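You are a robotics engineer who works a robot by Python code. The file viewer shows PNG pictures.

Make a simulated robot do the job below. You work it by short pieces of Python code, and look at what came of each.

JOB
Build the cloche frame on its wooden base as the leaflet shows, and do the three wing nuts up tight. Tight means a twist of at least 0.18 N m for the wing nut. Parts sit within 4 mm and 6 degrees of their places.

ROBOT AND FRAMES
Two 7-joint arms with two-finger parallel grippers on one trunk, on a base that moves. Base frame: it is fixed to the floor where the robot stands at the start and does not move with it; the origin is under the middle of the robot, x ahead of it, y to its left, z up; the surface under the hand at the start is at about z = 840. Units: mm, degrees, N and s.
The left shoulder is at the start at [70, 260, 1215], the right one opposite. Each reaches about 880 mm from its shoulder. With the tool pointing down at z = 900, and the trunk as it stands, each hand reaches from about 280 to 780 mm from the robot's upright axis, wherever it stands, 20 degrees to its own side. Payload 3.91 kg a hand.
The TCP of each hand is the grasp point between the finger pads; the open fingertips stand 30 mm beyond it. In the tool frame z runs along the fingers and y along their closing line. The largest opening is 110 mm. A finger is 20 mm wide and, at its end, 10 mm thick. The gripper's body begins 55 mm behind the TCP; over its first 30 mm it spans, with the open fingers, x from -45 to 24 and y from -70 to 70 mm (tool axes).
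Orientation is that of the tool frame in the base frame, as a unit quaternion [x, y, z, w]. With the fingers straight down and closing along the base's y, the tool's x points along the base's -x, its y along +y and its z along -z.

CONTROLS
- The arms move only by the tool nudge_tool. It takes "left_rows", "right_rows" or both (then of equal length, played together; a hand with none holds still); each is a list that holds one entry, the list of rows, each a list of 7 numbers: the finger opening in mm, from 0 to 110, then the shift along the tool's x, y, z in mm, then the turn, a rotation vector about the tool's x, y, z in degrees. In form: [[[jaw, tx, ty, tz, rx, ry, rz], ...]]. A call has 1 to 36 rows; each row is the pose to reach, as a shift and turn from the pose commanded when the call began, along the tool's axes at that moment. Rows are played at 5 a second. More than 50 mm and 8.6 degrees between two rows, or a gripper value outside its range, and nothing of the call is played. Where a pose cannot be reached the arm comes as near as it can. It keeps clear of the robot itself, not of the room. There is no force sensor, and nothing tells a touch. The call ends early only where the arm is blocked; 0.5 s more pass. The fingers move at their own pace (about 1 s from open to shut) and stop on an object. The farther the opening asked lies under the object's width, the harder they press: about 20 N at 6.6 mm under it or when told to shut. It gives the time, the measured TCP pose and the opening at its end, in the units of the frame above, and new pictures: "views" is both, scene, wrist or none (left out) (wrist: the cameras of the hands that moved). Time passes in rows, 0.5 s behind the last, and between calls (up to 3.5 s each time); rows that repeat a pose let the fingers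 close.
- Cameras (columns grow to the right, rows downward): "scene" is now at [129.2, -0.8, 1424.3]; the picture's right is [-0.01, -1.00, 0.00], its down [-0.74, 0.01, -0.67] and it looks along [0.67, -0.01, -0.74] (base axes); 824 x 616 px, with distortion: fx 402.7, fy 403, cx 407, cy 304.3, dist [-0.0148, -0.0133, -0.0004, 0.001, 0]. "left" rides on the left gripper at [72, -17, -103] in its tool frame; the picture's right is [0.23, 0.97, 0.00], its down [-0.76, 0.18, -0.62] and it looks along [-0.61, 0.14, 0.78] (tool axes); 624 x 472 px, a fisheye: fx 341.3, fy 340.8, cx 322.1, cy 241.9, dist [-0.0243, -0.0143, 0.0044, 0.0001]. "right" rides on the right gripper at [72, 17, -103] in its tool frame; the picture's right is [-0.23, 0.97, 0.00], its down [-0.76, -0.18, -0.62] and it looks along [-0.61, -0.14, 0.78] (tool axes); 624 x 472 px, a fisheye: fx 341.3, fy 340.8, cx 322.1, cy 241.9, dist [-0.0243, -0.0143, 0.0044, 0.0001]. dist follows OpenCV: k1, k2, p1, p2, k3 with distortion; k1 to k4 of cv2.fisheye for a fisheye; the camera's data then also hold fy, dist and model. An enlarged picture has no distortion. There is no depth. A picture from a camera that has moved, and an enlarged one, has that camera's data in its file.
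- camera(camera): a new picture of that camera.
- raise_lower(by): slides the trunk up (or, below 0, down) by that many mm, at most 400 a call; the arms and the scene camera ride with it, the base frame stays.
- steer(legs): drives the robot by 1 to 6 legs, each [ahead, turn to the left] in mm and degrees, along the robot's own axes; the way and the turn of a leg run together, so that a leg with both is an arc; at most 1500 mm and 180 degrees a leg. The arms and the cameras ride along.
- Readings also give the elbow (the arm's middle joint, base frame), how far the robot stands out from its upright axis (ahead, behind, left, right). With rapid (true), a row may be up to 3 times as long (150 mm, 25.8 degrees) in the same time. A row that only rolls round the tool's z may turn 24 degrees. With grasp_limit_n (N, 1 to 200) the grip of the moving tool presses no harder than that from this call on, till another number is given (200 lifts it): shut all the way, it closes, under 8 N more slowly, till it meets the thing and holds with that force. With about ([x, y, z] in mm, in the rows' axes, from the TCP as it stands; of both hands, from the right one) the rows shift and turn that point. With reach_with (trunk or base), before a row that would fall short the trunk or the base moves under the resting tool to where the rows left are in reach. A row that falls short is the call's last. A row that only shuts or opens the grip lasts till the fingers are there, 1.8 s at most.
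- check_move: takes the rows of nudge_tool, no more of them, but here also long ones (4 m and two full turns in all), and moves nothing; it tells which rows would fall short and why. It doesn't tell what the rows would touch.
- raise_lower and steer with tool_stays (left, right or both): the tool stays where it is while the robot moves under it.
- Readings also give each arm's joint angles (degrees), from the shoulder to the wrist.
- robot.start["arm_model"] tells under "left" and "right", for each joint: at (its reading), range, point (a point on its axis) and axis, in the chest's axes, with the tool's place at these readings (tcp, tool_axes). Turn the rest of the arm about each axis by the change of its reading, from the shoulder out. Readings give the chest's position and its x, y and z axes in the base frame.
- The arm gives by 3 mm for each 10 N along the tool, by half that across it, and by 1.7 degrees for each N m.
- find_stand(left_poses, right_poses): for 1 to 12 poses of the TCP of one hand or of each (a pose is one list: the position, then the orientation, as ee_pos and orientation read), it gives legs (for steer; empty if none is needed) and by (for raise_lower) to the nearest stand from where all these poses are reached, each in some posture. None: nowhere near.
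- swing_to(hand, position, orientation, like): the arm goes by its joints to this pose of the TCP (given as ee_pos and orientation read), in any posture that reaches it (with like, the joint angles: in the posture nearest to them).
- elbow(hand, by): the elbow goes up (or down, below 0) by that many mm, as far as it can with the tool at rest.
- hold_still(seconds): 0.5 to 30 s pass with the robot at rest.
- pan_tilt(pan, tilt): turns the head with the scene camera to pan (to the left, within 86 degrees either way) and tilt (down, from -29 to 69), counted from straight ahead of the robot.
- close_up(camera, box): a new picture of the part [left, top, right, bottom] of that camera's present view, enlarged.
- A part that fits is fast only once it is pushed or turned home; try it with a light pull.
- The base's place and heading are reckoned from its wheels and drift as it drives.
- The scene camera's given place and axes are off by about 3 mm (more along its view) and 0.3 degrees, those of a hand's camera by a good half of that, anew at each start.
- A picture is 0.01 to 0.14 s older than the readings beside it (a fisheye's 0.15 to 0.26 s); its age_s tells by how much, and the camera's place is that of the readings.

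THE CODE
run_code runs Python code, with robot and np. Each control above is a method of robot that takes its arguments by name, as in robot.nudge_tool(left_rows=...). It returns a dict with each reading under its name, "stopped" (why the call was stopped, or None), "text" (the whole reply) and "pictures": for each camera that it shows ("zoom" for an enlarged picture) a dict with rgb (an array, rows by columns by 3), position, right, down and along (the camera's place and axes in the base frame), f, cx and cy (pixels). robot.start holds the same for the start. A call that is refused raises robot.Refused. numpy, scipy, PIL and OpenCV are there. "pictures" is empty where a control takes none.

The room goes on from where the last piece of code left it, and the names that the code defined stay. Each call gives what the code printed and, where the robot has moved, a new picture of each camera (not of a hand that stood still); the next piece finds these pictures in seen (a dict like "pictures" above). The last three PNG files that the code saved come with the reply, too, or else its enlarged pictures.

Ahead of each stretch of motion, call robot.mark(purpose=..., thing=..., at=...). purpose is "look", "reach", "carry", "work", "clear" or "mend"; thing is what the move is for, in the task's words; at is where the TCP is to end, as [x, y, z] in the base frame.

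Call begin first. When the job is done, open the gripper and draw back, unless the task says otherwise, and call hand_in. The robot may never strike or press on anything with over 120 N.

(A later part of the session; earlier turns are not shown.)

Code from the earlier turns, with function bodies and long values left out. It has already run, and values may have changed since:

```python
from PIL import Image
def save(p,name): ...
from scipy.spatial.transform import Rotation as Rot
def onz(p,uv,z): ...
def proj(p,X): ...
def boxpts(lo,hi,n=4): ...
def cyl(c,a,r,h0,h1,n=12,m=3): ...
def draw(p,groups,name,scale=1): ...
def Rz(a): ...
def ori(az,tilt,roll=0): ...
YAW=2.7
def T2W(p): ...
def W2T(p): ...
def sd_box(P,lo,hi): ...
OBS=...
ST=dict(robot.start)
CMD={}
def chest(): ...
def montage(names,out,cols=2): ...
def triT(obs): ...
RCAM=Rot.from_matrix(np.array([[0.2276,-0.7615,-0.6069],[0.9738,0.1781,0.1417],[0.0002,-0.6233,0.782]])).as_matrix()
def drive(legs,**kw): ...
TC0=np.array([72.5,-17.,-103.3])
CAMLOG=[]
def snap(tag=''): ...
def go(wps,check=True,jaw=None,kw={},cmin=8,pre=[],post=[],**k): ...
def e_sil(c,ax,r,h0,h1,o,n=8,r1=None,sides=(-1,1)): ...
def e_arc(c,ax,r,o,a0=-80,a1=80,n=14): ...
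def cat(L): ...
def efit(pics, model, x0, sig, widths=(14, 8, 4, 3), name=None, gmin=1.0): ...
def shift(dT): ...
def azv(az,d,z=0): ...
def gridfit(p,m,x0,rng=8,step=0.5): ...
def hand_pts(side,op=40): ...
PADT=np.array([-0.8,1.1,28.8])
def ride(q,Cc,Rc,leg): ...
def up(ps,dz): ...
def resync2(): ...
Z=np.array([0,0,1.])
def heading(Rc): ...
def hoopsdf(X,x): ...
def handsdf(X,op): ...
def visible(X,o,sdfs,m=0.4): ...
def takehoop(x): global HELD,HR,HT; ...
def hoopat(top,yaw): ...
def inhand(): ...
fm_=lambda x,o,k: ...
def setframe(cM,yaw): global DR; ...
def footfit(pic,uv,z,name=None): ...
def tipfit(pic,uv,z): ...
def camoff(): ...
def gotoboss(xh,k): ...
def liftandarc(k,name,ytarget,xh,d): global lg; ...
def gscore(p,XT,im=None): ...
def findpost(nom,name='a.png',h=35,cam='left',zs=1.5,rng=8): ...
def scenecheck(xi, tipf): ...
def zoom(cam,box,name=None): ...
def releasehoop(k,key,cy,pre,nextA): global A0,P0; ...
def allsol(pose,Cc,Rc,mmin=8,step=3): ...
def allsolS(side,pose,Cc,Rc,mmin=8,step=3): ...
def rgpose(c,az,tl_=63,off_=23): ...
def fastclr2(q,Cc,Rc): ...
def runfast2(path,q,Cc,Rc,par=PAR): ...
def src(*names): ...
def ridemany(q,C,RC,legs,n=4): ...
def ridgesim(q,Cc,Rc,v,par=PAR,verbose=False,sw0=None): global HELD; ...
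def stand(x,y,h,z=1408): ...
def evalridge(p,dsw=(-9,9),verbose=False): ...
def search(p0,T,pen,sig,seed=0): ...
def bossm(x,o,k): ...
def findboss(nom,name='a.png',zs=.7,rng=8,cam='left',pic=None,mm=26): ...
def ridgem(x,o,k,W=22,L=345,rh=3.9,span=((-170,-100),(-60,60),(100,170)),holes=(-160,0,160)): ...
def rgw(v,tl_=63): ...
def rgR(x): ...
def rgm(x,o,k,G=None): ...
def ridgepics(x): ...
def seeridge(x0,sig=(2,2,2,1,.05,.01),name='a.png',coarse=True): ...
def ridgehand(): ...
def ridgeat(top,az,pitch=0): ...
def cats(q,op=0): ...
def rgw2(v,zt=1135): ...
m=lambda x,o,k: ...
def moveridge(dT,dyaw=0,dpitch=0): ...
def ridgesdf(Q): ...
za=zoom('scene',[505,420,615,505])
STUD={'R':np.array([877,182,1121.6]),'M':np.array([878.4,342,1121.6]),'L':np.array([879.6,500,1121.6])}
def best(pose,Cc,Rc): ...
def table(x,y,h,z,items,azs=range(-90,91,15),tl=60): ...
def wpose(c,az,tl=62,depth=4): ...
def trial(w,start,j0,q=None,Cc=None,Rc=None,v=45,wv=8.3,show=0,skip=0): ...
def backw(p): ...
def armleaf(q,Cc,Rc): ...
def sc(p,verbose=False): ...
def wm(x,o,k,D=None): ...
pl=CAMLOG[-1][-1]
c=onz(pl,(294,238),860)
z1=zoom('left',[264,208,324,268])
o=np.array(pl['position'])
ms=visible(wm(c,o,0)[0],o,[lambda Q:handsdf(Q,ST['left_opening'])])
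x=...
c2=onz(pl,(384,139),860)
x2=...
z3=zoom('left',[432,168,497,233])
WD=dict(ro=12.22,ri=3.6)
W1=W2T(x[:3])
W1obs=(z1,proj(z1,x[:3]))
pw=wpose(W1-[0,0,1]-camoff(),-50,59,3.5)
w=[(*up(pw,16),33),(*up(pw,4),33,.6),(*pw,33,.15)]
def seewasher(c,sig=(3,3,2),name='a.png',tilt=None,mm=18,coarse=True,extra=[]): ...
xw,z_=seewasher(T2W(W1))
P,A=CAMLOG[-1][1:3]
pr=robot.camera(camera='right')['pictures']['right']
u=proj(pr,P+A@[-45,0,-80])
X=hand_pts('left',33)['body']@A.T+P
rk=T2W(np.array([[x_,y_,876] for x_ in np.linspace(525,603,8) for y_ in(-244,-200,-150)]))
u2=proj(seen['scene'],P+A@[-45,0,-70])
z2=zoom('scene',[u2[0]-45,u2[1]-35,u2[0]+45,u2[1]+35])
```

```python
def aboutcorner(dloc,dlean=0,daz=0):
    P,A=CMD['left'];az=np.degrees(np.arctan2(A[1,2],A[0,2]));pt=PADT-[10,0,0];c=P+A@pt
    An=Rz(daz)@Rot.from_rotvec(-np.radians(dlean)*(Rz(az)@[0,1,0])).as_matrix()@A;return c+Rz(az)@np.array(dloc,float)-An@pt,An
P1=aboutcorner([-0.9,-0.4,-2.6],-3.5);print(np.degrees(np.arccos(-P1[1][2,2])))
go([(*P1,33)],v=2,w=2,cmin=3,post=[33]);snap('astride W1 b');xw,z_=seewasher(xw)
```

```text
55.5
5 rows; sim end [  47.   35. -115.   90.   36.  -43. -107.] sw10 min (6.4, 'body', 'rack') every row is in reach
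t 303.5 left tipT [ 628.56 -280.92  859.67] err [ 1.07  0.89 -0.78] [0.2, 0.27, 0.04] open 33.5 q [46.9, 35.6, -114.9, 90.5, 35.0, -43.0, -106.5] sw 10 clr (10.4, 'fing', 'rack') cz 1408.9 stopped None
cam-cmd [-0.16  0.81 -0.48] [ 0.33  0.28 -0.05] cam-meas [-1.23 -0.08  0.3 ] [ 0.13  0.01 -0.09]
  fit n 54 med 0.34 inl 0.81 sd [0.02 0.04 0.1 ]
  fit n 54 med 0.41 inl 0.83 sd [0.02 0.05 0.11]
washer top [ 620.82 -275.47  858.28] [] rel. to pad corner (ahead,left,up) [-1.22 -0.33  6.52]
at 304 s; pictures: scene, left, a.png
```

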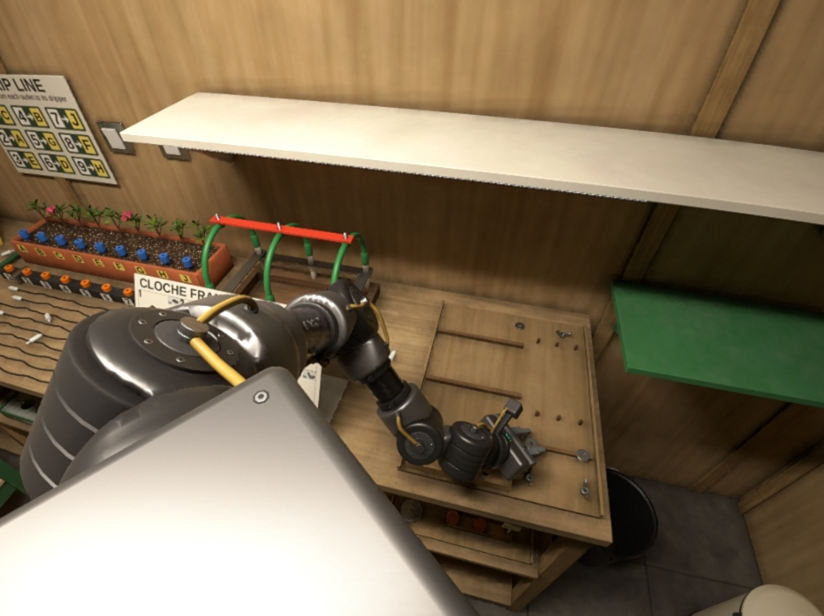

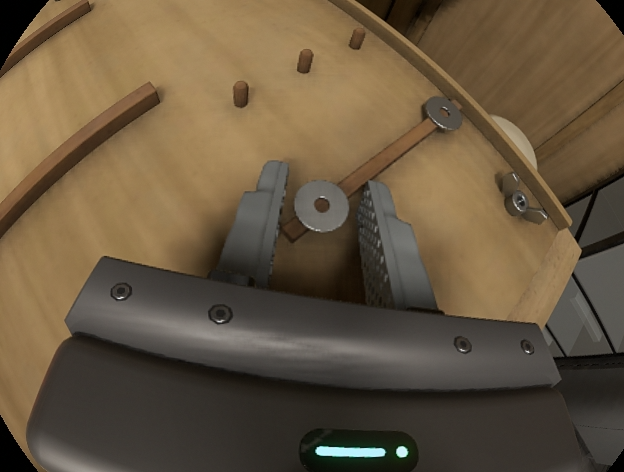

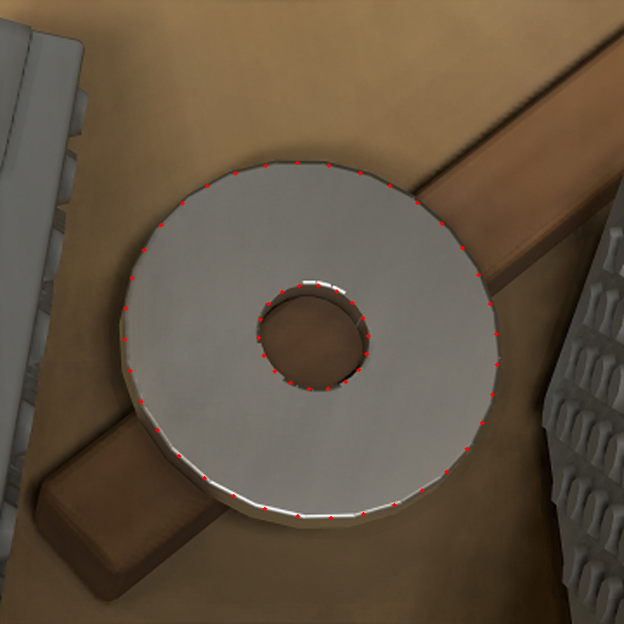

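```python
def _hp(side,op=40):
    op=max(op,10);f=[]
    for s in(-1,1):
        f+=[boxpts([-10,min(s*op/2,s*(op/2+10)),5],[10,max(s*op/2,s*(op/2+10)),30],4),boxpts([-11,min(s*op/2,s*(op/2+17)),-55],[11,max(s*op/2,s*(op/2+17)),5],4)]
    return dict(fing=np.vstack(f),body=np.vstack([boxpts([-20,-60,-105],[24,60,-55],7),boxpts([-45,-25,-125],[-20,25,-59],4)]),cam=boxpts([-16,-16,-32],[16,16,0],4)@RCAM.T+TC0,fl=cyl([0,0,0],[0,0,1],38,-160,-105))
GRIPW=24
P1=aboutcorner([0.5,-0.3,1.5]);go([(*P1,33)],v=7,cmin=-5,post=[0],n=1);snap('W1 gripped');xw,z_=seewasher(xw,name='b.png')
robot.mark(purpose='carry',thing='first washer',at=T2W(STUD['L']-[20,0,0]).round().tolist())
P,A=CAMLOG[-1][1:3];WT=A.T@(xw[:3]-P)
go([(*shift([0,0,30]),0),(*shift([0,0,33]),0,.2)],v=20,cmin=-5);snap('W1 lifted');P,A=CAMLOG[-1][1:3];xw,z_=seewasher(np.r_[P+A@WT,0,0],sig=(1,1,1,.1,.1),coarse=False)
```

```text
2 rows; sim end [  47.   35. -115.   91.   36.  -43. -107.] sw10 min (-0.6, 'body', 'rack') every row is in reach
t 304.2 left tipT [ 628.56 -283.36  861.23] err [ 0.97 -0.84 -0.88] [-0.23, 0.18, -0.01] open 24.1 q [46.8, 35.5, -115.0, 90.4, 35.7, -42.7, -106.7] sw 10 clr (-2.1, 'body', 'rack') cz 1408.0 stopped None
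cam-cmd [ 0.91  0.   -0.74] [-0.21  0.22 -0.05] cam-meas [-0.06  0.84  0.14] [ 0.02  0.04 -0.04]
  fit n 43 med 0.46 inl 0.77 sd [0.03 0.06 0.15]
  fit n 45 med 0.46 inl 0.80 sd [0.03 0.07 0.15]
washer top [ 621.83 -276.26  859.56] [] rel. to pad corner (ahead,left,up) [-1.97  0.06  6.43]
5 rows; sim end [  50.   38. -115.   98.   35.  -47. -109.] sw9 min (4.3, 'body', 'rack') every row is in reach
t 305.7 left tipT [ 629.86 -281.32  893.93] err [ 2.27  1.2  -1.18] [-0.23, 0.18, -0.01] open 24.1 q [50.2, 38.1, -115.7, 97.4, 35.5, -46.5, -108.0] sw 10 clr (31.1, 'body', 'rack') cz 1407.5 stopped None
cam-cmd [ 0.28 -0.24 -2.09] [-0.25  0.14 -0.02] cam-meas [-1.99 -1.44 -0.91] [-0.02 -0.03 -0.01]
  fit n 44 med 0.57 inl 0.77 sd [0.05 0.12 0.28 0.01 0.01]
  fit n 44 med 0.52 inl 0.82 sd [0.05 0.13 0.29 0.01 0.01]
washer top [ 621.29 -276.49  891.21] [0.01 0.01] rel. to pad corner (ahead,left,up) [-1.95  0.12  6.41]
at 306 s; pictures: scene, left, b.png, a.png
```

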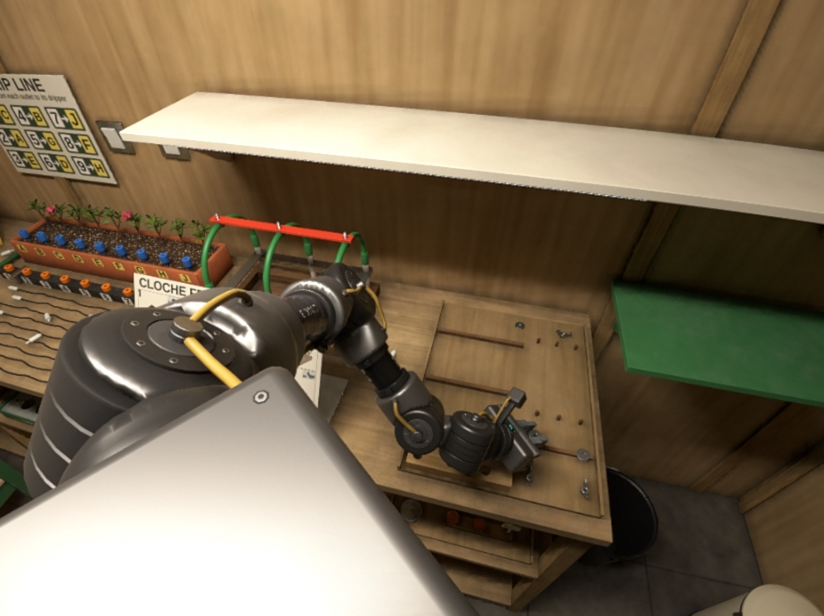

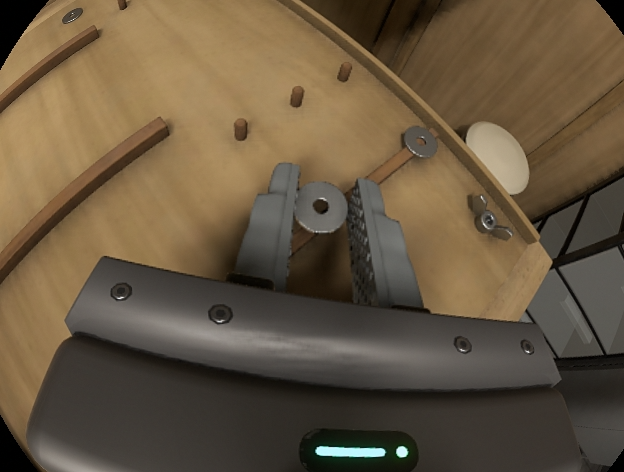

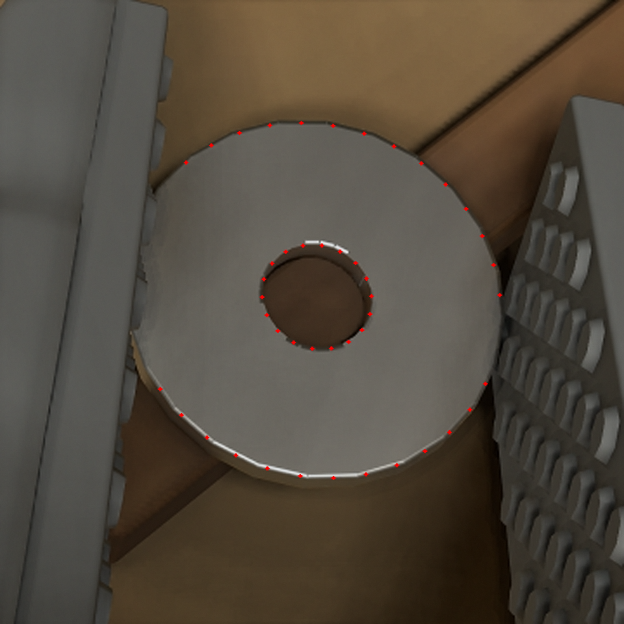

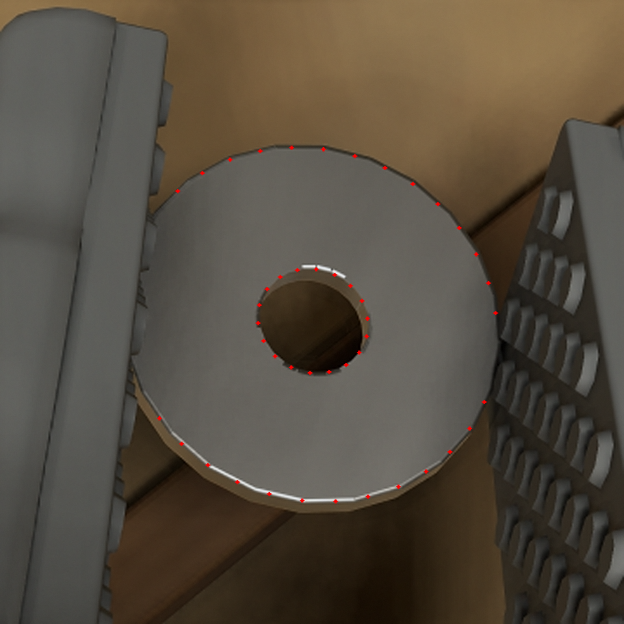

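```python
P,A=CAMLOG[-1][1:3];WT=A.T@(xw[:3]-P);HELD=np.array([WT+A.T@[12.4*np.cos(a),12.4*np.sin(a),-2] for a in np.linspace(0,6.28,12)])
def wat(top,az,tl=59):
    A=ori(az+YAW,tl,180);return T2W(np.array(top,float))-A@WT,A
def studm(x,o,k):
    c=np.array(x[:3]);return cat([e_sil(c,Z,2.95,-11,-2.5,o,6),e_arc(c,Z,2.1,o,-180,150,10),e_arc(c-14*Z,Z,5.64,o,-120,120,14)])
def scenestuds(keys='RML',off=(0,4,0),name='a.png'):
    S_=robot.camera(camera='scene')['pictures']['scene'];out={}
    for i,k in enumerate(keys):
        c=T2W(STUD[k]+off);u=proj(S_,c-[0,0,6]);z_=zoom('scene',[u[0]-18,u[1]-14,u[0]+18,u[1]+14]);x=efit([z_],studm,gridfit(z_,studm,c,9,.33),[3,3,.01],widths=(6,4,3),name='f%d.png'%i);out[k]=W2T(x)
    montage(['f%d.png'%i for i in range(len(keys))],name);return out
SS0=scenestuds();print({k:SS0[k]-STUD[k] for k in SS0})
C,RC=chest();q=np.array(ST['left_joint angles']);lg=[0,-17-heading(RC)];C2,R2,ps,m=ride(q,C,RC,lg);print(lg,m,W2T(ps[0]))
for azL in(15,25):
    s=STUD['L'];w=[(*wat([745,-10,1040],-15,57),0),(*wat([815,130,1127],0),0),(*wat([840,380,1128],azL-3),0),(*wat(s+azv(azL,-24,6),azL),0)]
    trial(w,ps,0,q,C2,R2,show=3 if azL==25 else 0)
```

```text
fit n 36 med 0.45 inl 0.72 sd [0.08 0.05 0.01]
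  fit n 32 med 0.25 inl 0.88 sd [0.07 0.06 0.01]
  fit n 27 med 0.58 inl 0.70 sd [0.08 0.07 0.01]
{'R': array([-1.16,  5.45,  0.  ]), 'M': array([-1.82,  6.45, -0.  ]), 'L': array([-2.12, 10.11,  0.  ])}
[0, np.float64(16.469186843189064)] (20.7, 'fing', 'rack') [ 633.74 -101.48  910.96]
   19 10held/hoopL e0 j4:31 dq10 sw23 [ 68.  84. -94.  70. -10. -15. -73.]
   19 10held/hoopL e0 j4:31 dq10 sw24 [ 70.  84. -96.  70. -10. -15. -72.]
   19 10held/hoopL e0 j4:31 dq10 sw21 [ 69.  82. -92.  73. -16. -28. -66.]
   19 10held/hoopL e0 j4:31 dq10 sw22 [ 71.  82. -94.  73. -16. -28. -65.]
[ 659. -108.  904.] [  51.   39. -115.   99.   35.  -48. -108.] 10 (38.6, 'fing', 'rack')
[717. -48. 990.] [  59.   50. -109.  109.   23.  -57.  -98.] 12 (71.1, 'w5', 'leaf')
[ 776.   36. 1072.] [ 67.  61. -99. 113.  -5. -60. -76.] 12 (30.3, 'body', 'leaf')
[ 824.  145. 1129.] [ 73.  69. -93. 109. -23. -56. -62.] 13 (35.4, 'fing', 'hoopR')
[ 837.  280. 1130.] [ 73.  78. -93. 101. -21. -50. -62.] 17 (31.1, 'held', 'ridge')
[ 852.  413. 1130.] [ 72.  82. -94.  87. -19. -40. -62.] 20 (17.8, 'cam', 'shelf')
[ 865.  493. 1130.] [ 71.  82. -94.  73. -16. -28. -65.] 23 (10.3, 'held', 'hoopL')
at 306 s; pictures: f1.png, f2.png, a.png
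```

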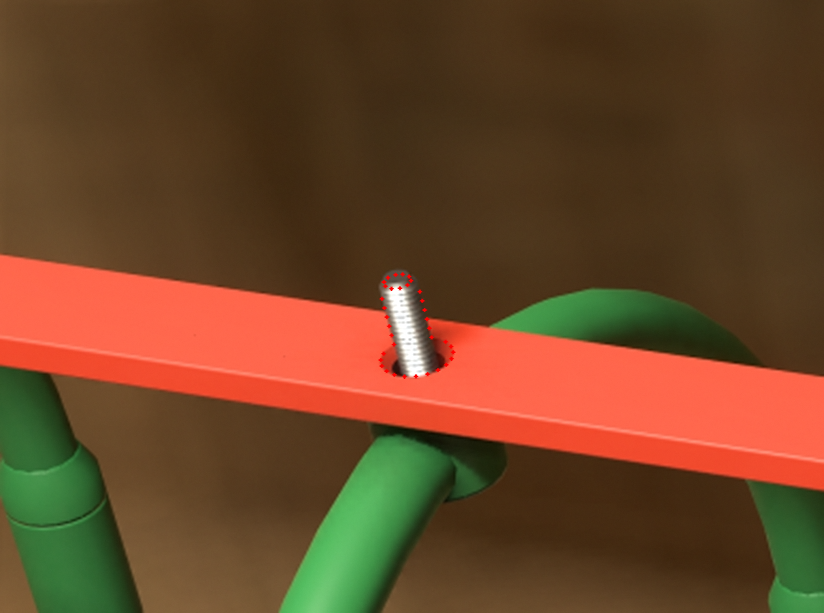

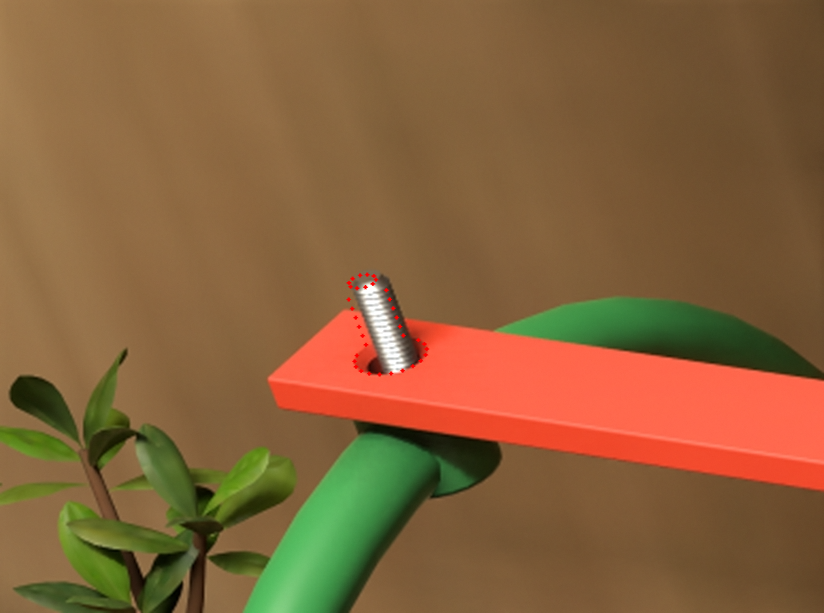

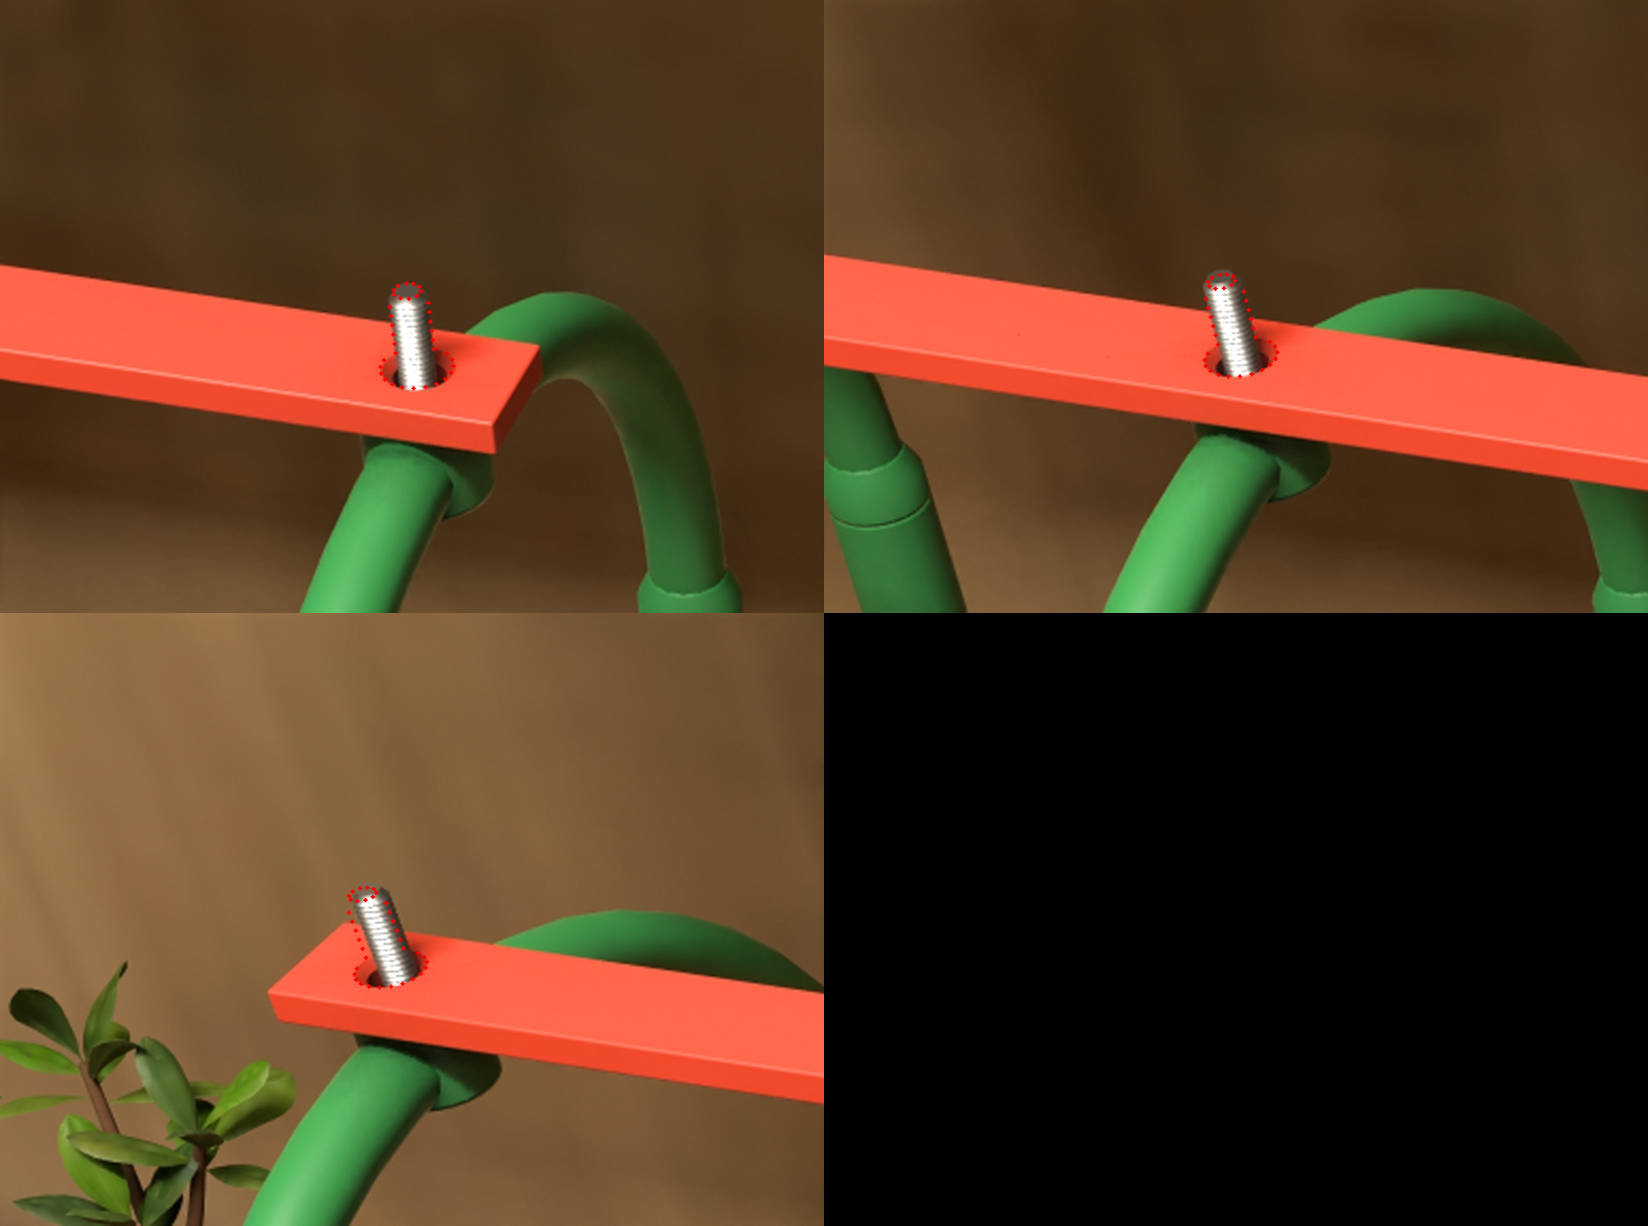

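```python
lg=[0,round(-14-heading(RC),1)];print(ride(q,C,RC,lg)[3])
drive([lg]);resync2();SS1=scenestuds();print({k:SS1[k]-SS0[k] for k in SS0})
```

```text
(22.2, 'fing', 'rack')
t 307.9 left tipT [654.18 -87.16 892.31] err [ 8.36 -1.88 -2.78] [0.0, -0.01, -0.15] open 24.1 q [50.1, 38.0, -115.7, 97.3, 35.5, -46.6, -108.2] sw 10 clr (26.4, 'fing', 'rack') cz 1408.4 stopped None
t 307.9 right tipT [ 306.13 -697.39 1125.4 ] err [-0.13  0.37 -1.7 ] [-0.01, 0.0, -0.12] open 110.1 q [127.4, 69.3, -136.7, 116.8, -74.6, 6.1, 133.1] sw 30 clr (381.2, 'fing', 'rimN') cz 1408.4 stopped None
None [68.5, -111.5, -14.1] [71.5, -110.5, 1408.4] [[0.9689, -0.2473, -0.0003], [0.2473, 0.9689, 0.0003], [0.0002, -0.0003, 1.0]]
resync by [ 7.74 -2.42 -2.27]
  fit n 34 med 0.56 inl 0.76 sd [0.08 0.05 0.01]
  fit n 33 med 0.29 inl 0.79 sd [0.07 0.05 0.01]
  fit n 27 med 0.63 inl 0.59 sd [0.09 0.08 0.01]
{'R': array([ 0.88, -7.02, -0.  ]), 'M': array([ 1.67, -7.18, -0.  ]), 'L': array([ 2.44, -7.6 , -0.  ])}
at 308 s; pictures: scene, right, left, f1.png, f2.png, a.png
```

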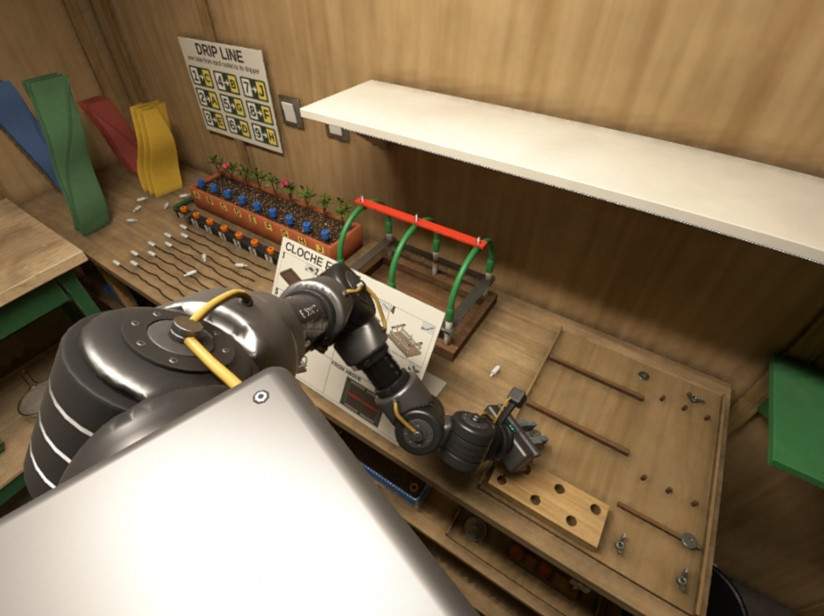

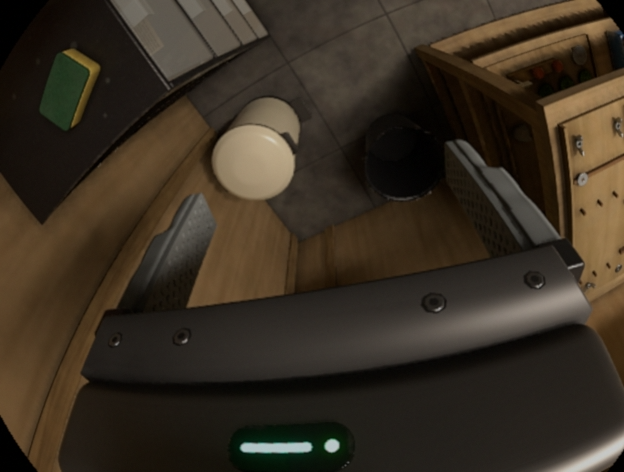

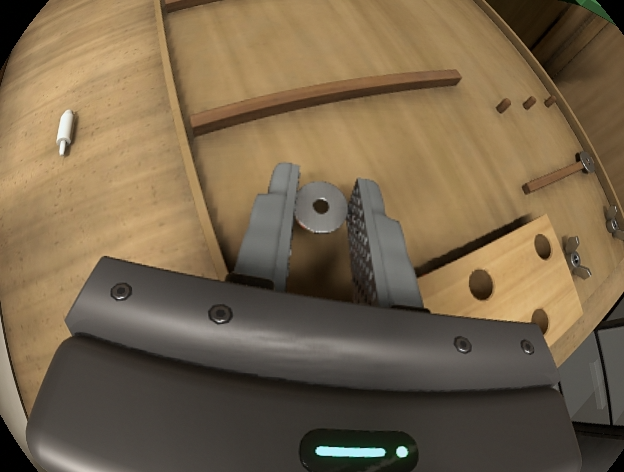

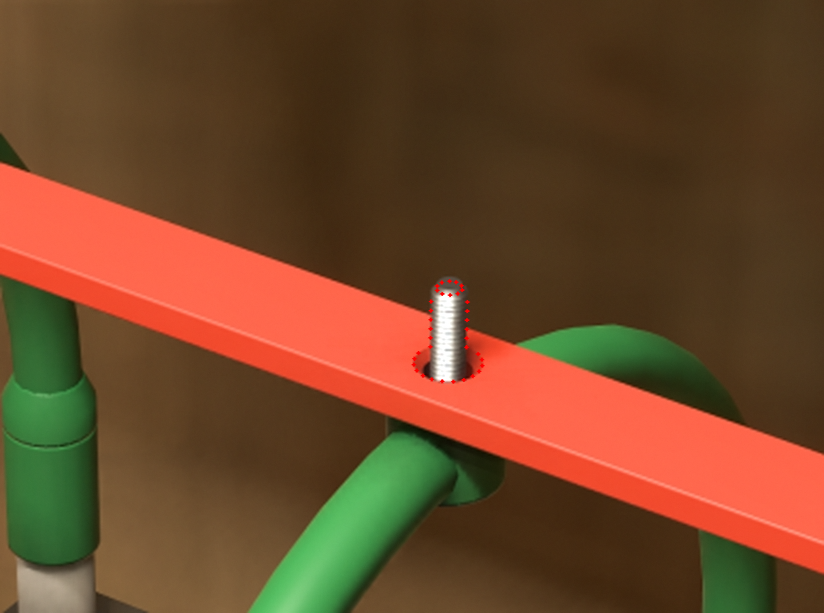

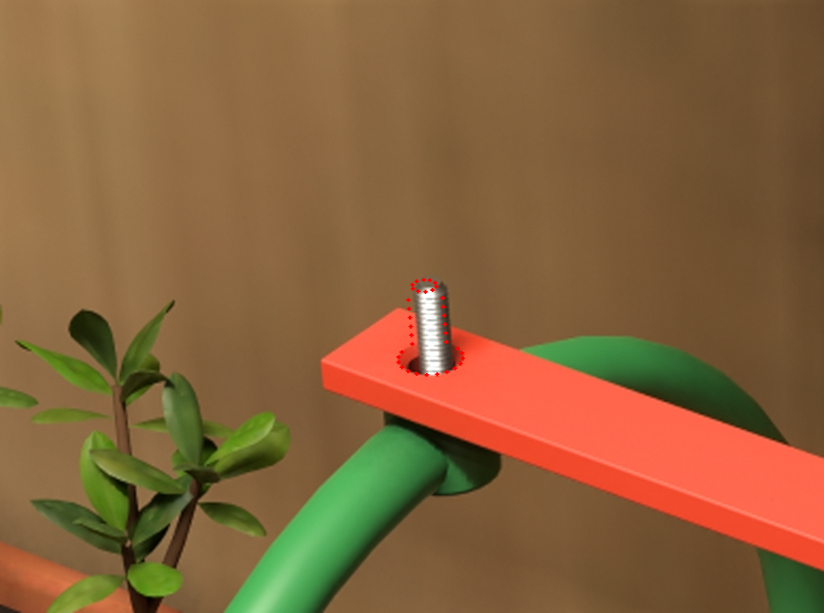

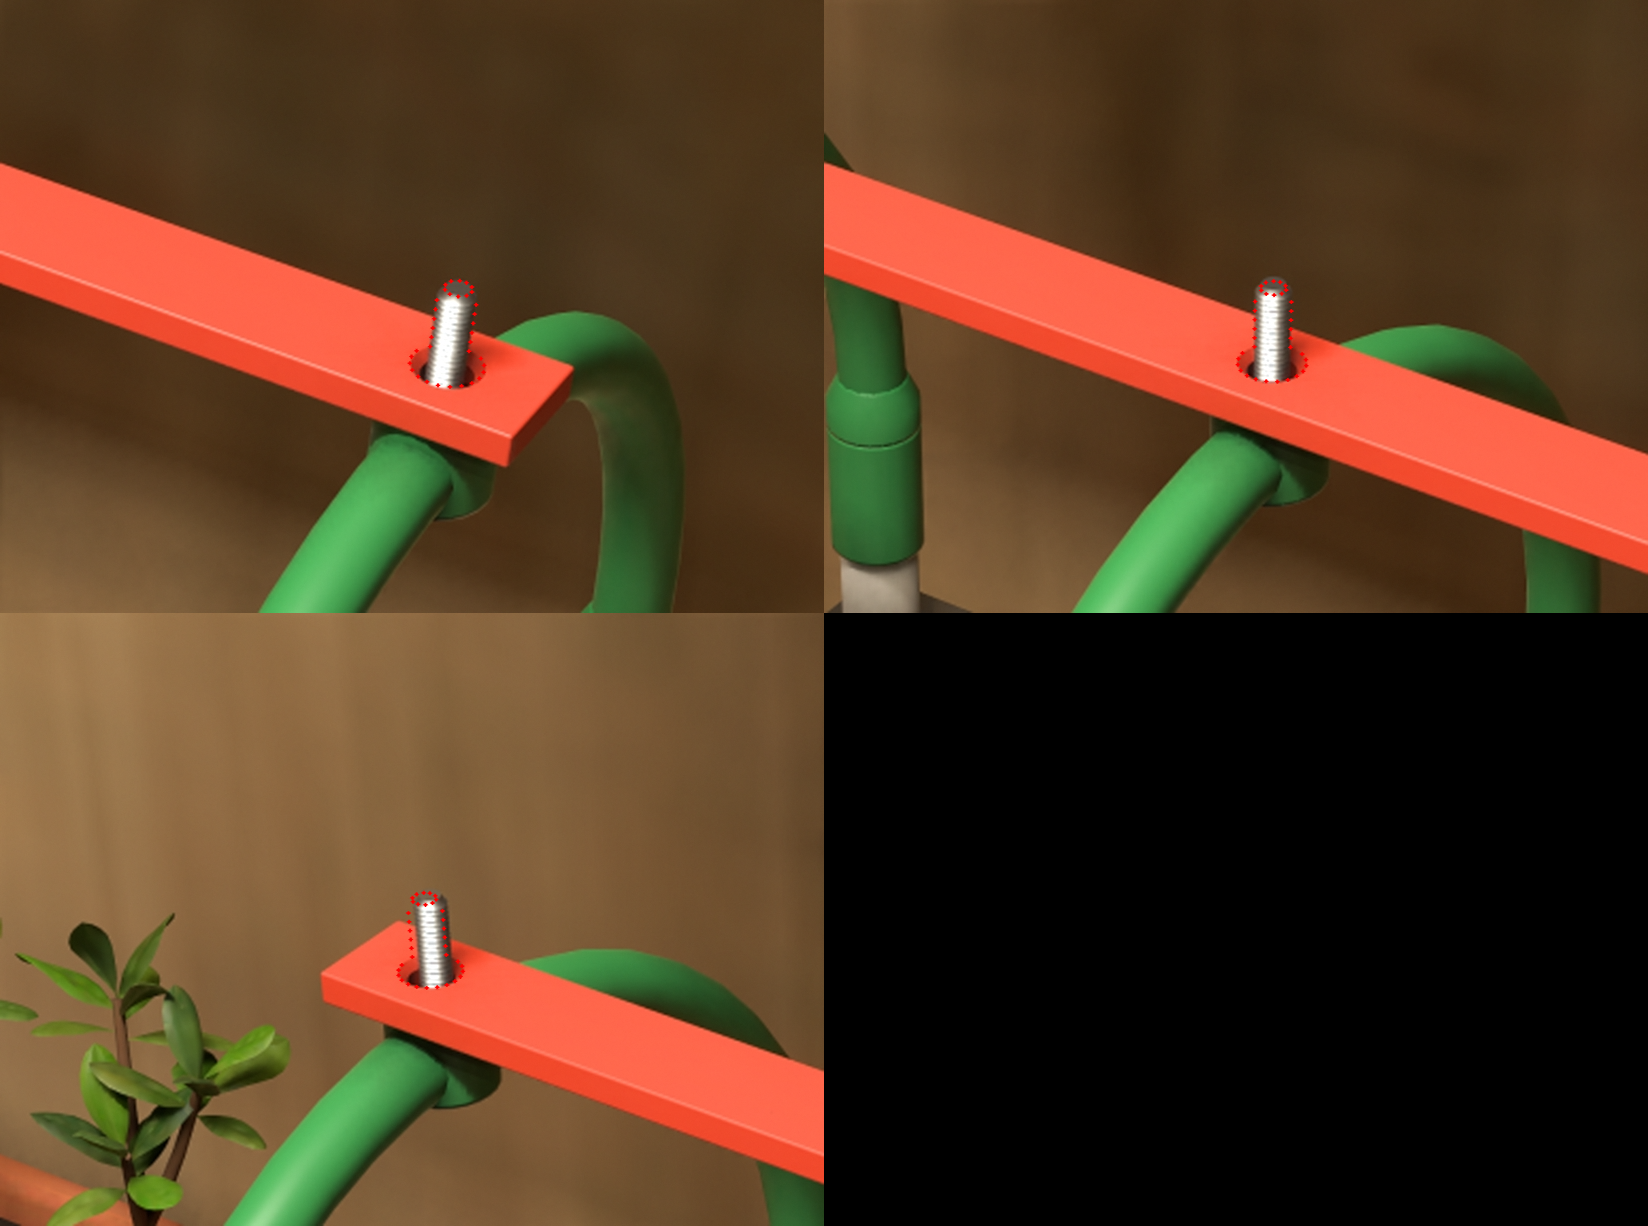

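```python
for k in STUD:STUD[k]=STUD[k]+0.8*(SS1[k]-SS0[k])
setframe(STUD['M'][:2],-0.65);s=STUD['L'];azL=20
w=[(*wat([775,-15,1030],-12,57),0),(*wat([822,125,1127],2),0),(*wat([842,380,1128],azL-3),0),(*wat(s+azv(azL,-28,6),azL),0),(*wat(s+azv(azL,-23,6),azL),0,.12)]
trial(w,CMD['left'],0)
go(w,v=45,w=8,blend=15,cmin=5);snap('W1 short of L')
def seestud(nom,name='b.png',zs=1.5,extra=[],rng=7):
    p=CAMLOG[-1][-1];c=T2W(np.array(nom,float));u=proj(p,c-[0,0,6]);h=17*p['f']/np.linalg.norm(c-p['position']);z_=zoom('left',[u[0]-h,u[1]-h,u[0]+h,u[1]+h]);o=np.array(p['position'])
    m0=lambda x,o,k:cat([e_sil(x[:3],Z,2.95,-10,-2.5,o,7),e_arc(x[:3],Z,2.1,o,-180,160,16),e_arc(x[:3]-1.6*Z,Z,2.95,o,100,260,8)][:2])
    x=gridfit(z_,m0,c,rng,.2);ms=visible(m0(x,o,0)[0],o,[lambda Q:handsdf(Q,ST['left_opening']),*extra])
    x=efit([z_],lambda x,o,k:tuple(v[ms] for v in m0(x,o,k)),x,[3,3,zs],widths=(6,4,3),name=name);print('stud tip',W2T(x));return x
P,A=CAMLOG[-1][1:3];xw,z_=seewasher(P+A@WT,sig=(1,1,1),coarse=False);xs=seestud(s,zs=.5);print('stud - washer',W2T(xs-xw[:3]))
```

```text
20 9held/hoopL e0 j3:32 dq10 sw18 [ 64.  79. -84.  71. -15. -24. -72.]
   20 9held/hoopL e0 j3:32 dq10 sw19 [ 67.  79. -88.  71. -15. -23. -72.]
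20 rows; sim end [ 64.  79. -84.  71. -15. -24. -72.] sw18 min (9.4, 'held', 'hoopL') every row is in reach
t 312.1 left tipT [ 869.02  492.05 1130.94] err [0.98 1.99 0.89] [0.06, -0.19, -0.01] open 24.1 q [60.9, 78.2, -79.8, 69.7, -15.1, -23.4, -73.8] sw 17 clr (9.0, 'held', 'hoopL') cz 1411.6 stopped None
cam-cmd [0.9  1.02 0.56] [ 0.03 -0.23  0.  ] cam-meas [-0.09 -0.97 -0.33] [-0.04 -0.04  0.01]
  fit n 45 med 0.57 inl 0.69 sd [0.09 0.02 0.16]
  fit n 46 med 0.60 inl 0.78 sd [0.09 0.02 0.16]
washer top [ 859.58  486.99 1130.91] [] rel. to pad corner (ahead,left,up) [-3.64  0.47  8.95]
  fit n 28 med 0.23 inl 0.75 sd [0.27 0.07 0.39]
stud tip [ 883.11  498.54 1121.34]
stud - washer [23.54 11.55 -9.57]
at 312 s; pictures: scene, left, a.png, b.png
```

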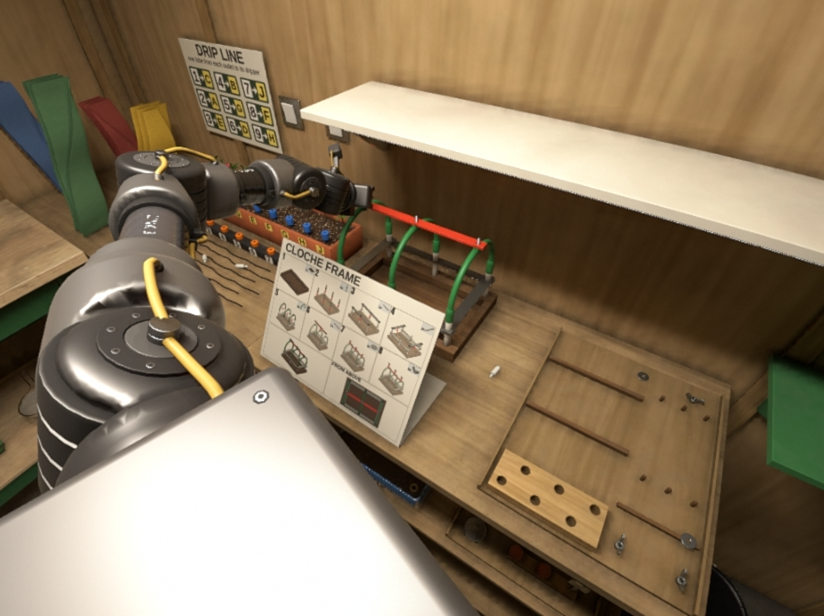

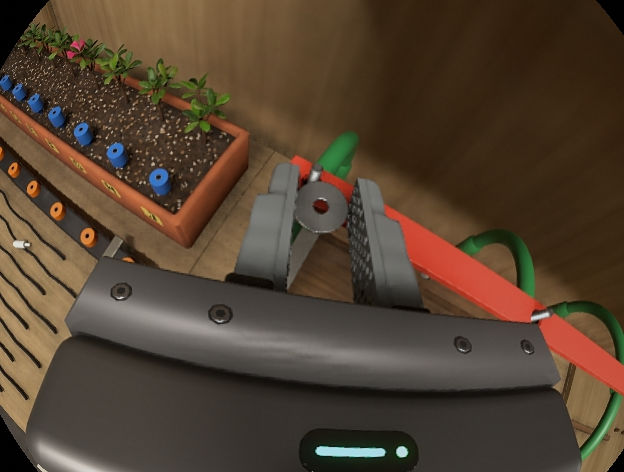

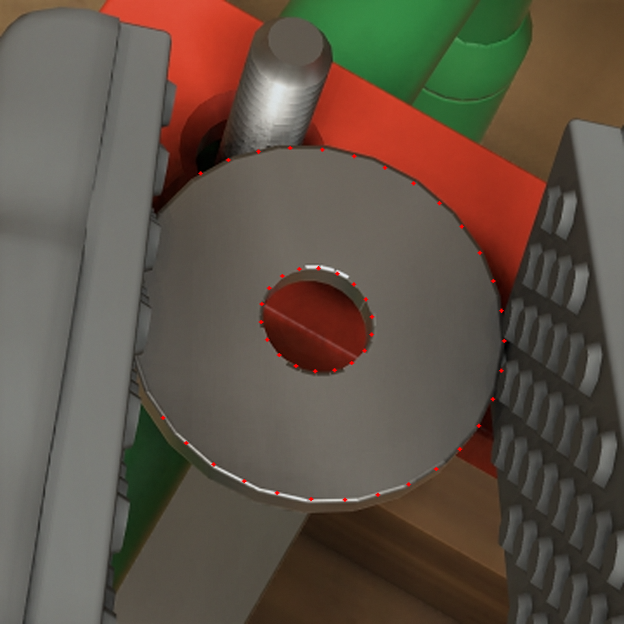

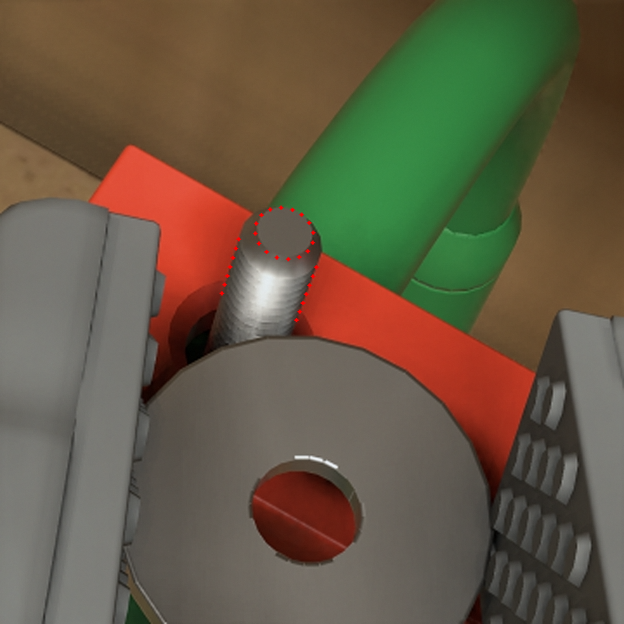

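```python
P,A=CAMLOG[-1][1:3];d=W2T(xs-(P+A@WT));print(d)
dz=d[2]+2+1.8
w=[(*shift([d[0]*.88,d[1]*.88,0]),0),(*shift([d[0],d[1],dz]),0,.15)]
go(w,v=14,blend=1,cmin=-50);snap('W1 over L')
P,A=CAMLOG[-1][1:3];u=proj(CAMLOG[-1][-1],P+A@WT);z_=zoom('left',[u[0]-22,u[1]-22,u[0]+22,u[1]+22]);c=P+A@WT;o=np.array(z_['position'])
draw(z_,[wm(c,o,0)[0],e_arc(np.r_[c[:2],xs[2]],Z,2.1,o,-180,160,16)[0]],'a.png');print(W2T(c),W2T(xs))
```

```text
[22.2  11.46 -6.89]
6 rows; sim end [ 62.  74. -80.  61. -16. -19. -76.] sw16 min (2.9, 'held', 'hoopL') every row is in reach
t 313.8 left tipT [ 890.23  500.68 1125.63] err [ 0.01 -0.87 -1.32] [0.01, -0.2, 0.09] open 24.1 q [61.8, 74.3, -79.4, 61.1, -15.3, -19.1, -76.1] sw 16 clr (7.3, 'fing', 'hoopL') cz 1410.4 stopped None
cam-cmd [-0.27 -0.46 -0.09] [-0.03 -0.2  -0.02] cam-meas [-0.28  0.41  1.24] [-0.04 -0.   -0.11]
[ 881.94  497.04 1124.48] [ 883.11  498.54 1121.34]
at 314 s; pictures: scene, left, a.png
```

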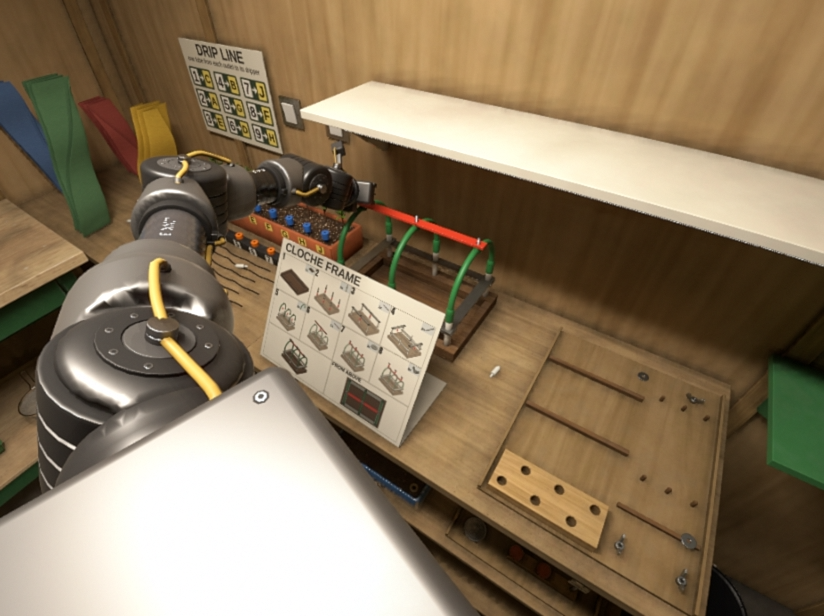

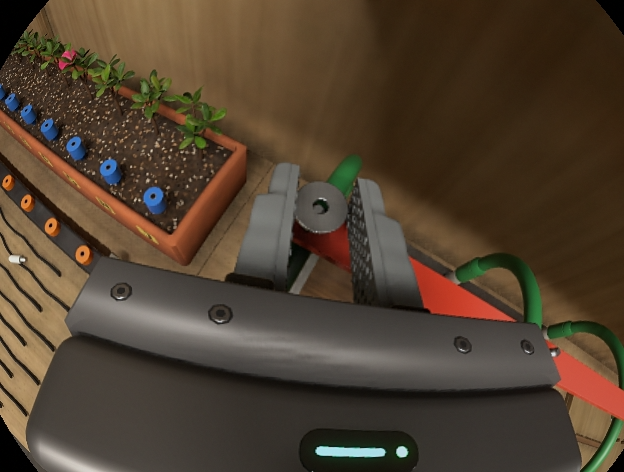

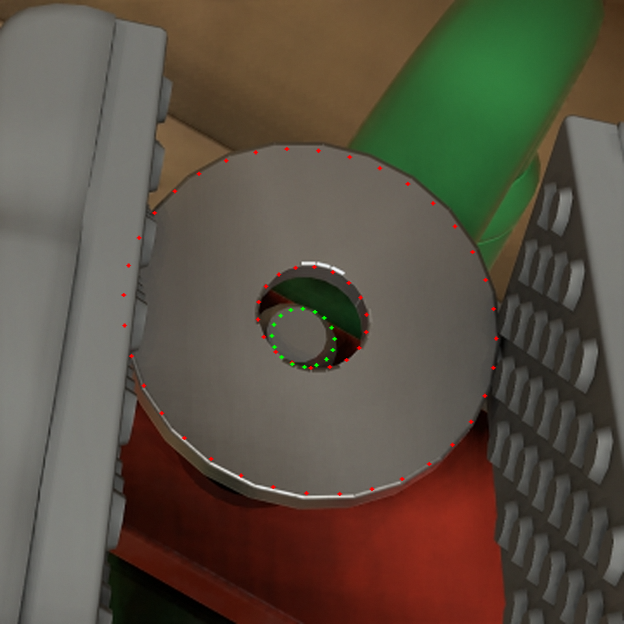

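```python
d=W2T(onz(z_,(297,335),xs[2])-c);print(d)
go([(*shift([d[0]*.8,d[1]*.8,-2]),0),(*shift([d[0]*.8,d[1]*.8,-8.5]),0)],v=3.5,blend=.5,cmin=-50);snap('W1 on L')
P,A=CAMLOG[-1][1:3];u=proj(CAMLOG[-1][-1],P+A@WT);z_=zoom('left',[u[0]-30,u[1]-30,u[0]+30,u[1]+30]);c=P+A@WT;draw(z_,[wm(c,np.array(z_['position']),0)[0]],'a.png');print(W2T(c))
```

```text
[-0.07  0.4  -3.14]
5 rows; sim end [ 61.  74. -80.  60. -15. -19. -76.] sw17 min (2.2, 'fing', 'ridge') every row is in reach
t 315.1 left tipT [ 890.59  502.16 1118.01] err [ 0.44  0.29 -0.42] [-0.0, -0.14, 0.07] open 24.1 q [60.9, 73.7, -79.6, 60.1, -14.2, -18.6, -76.0] sw 17 clr (2.5, 'fing', 'ridge') cz 1410.4 stopped None
cam-cmd [-0.65  0.63  0.61] [-0.02 -0.2   0.05] cam-meas [-1.09  0.34  1.04] [-0.02 -0.06 -0.02]
[ 881.49  498.47 1116.68]
at 315 s; pictures: scene, left, a.png
```

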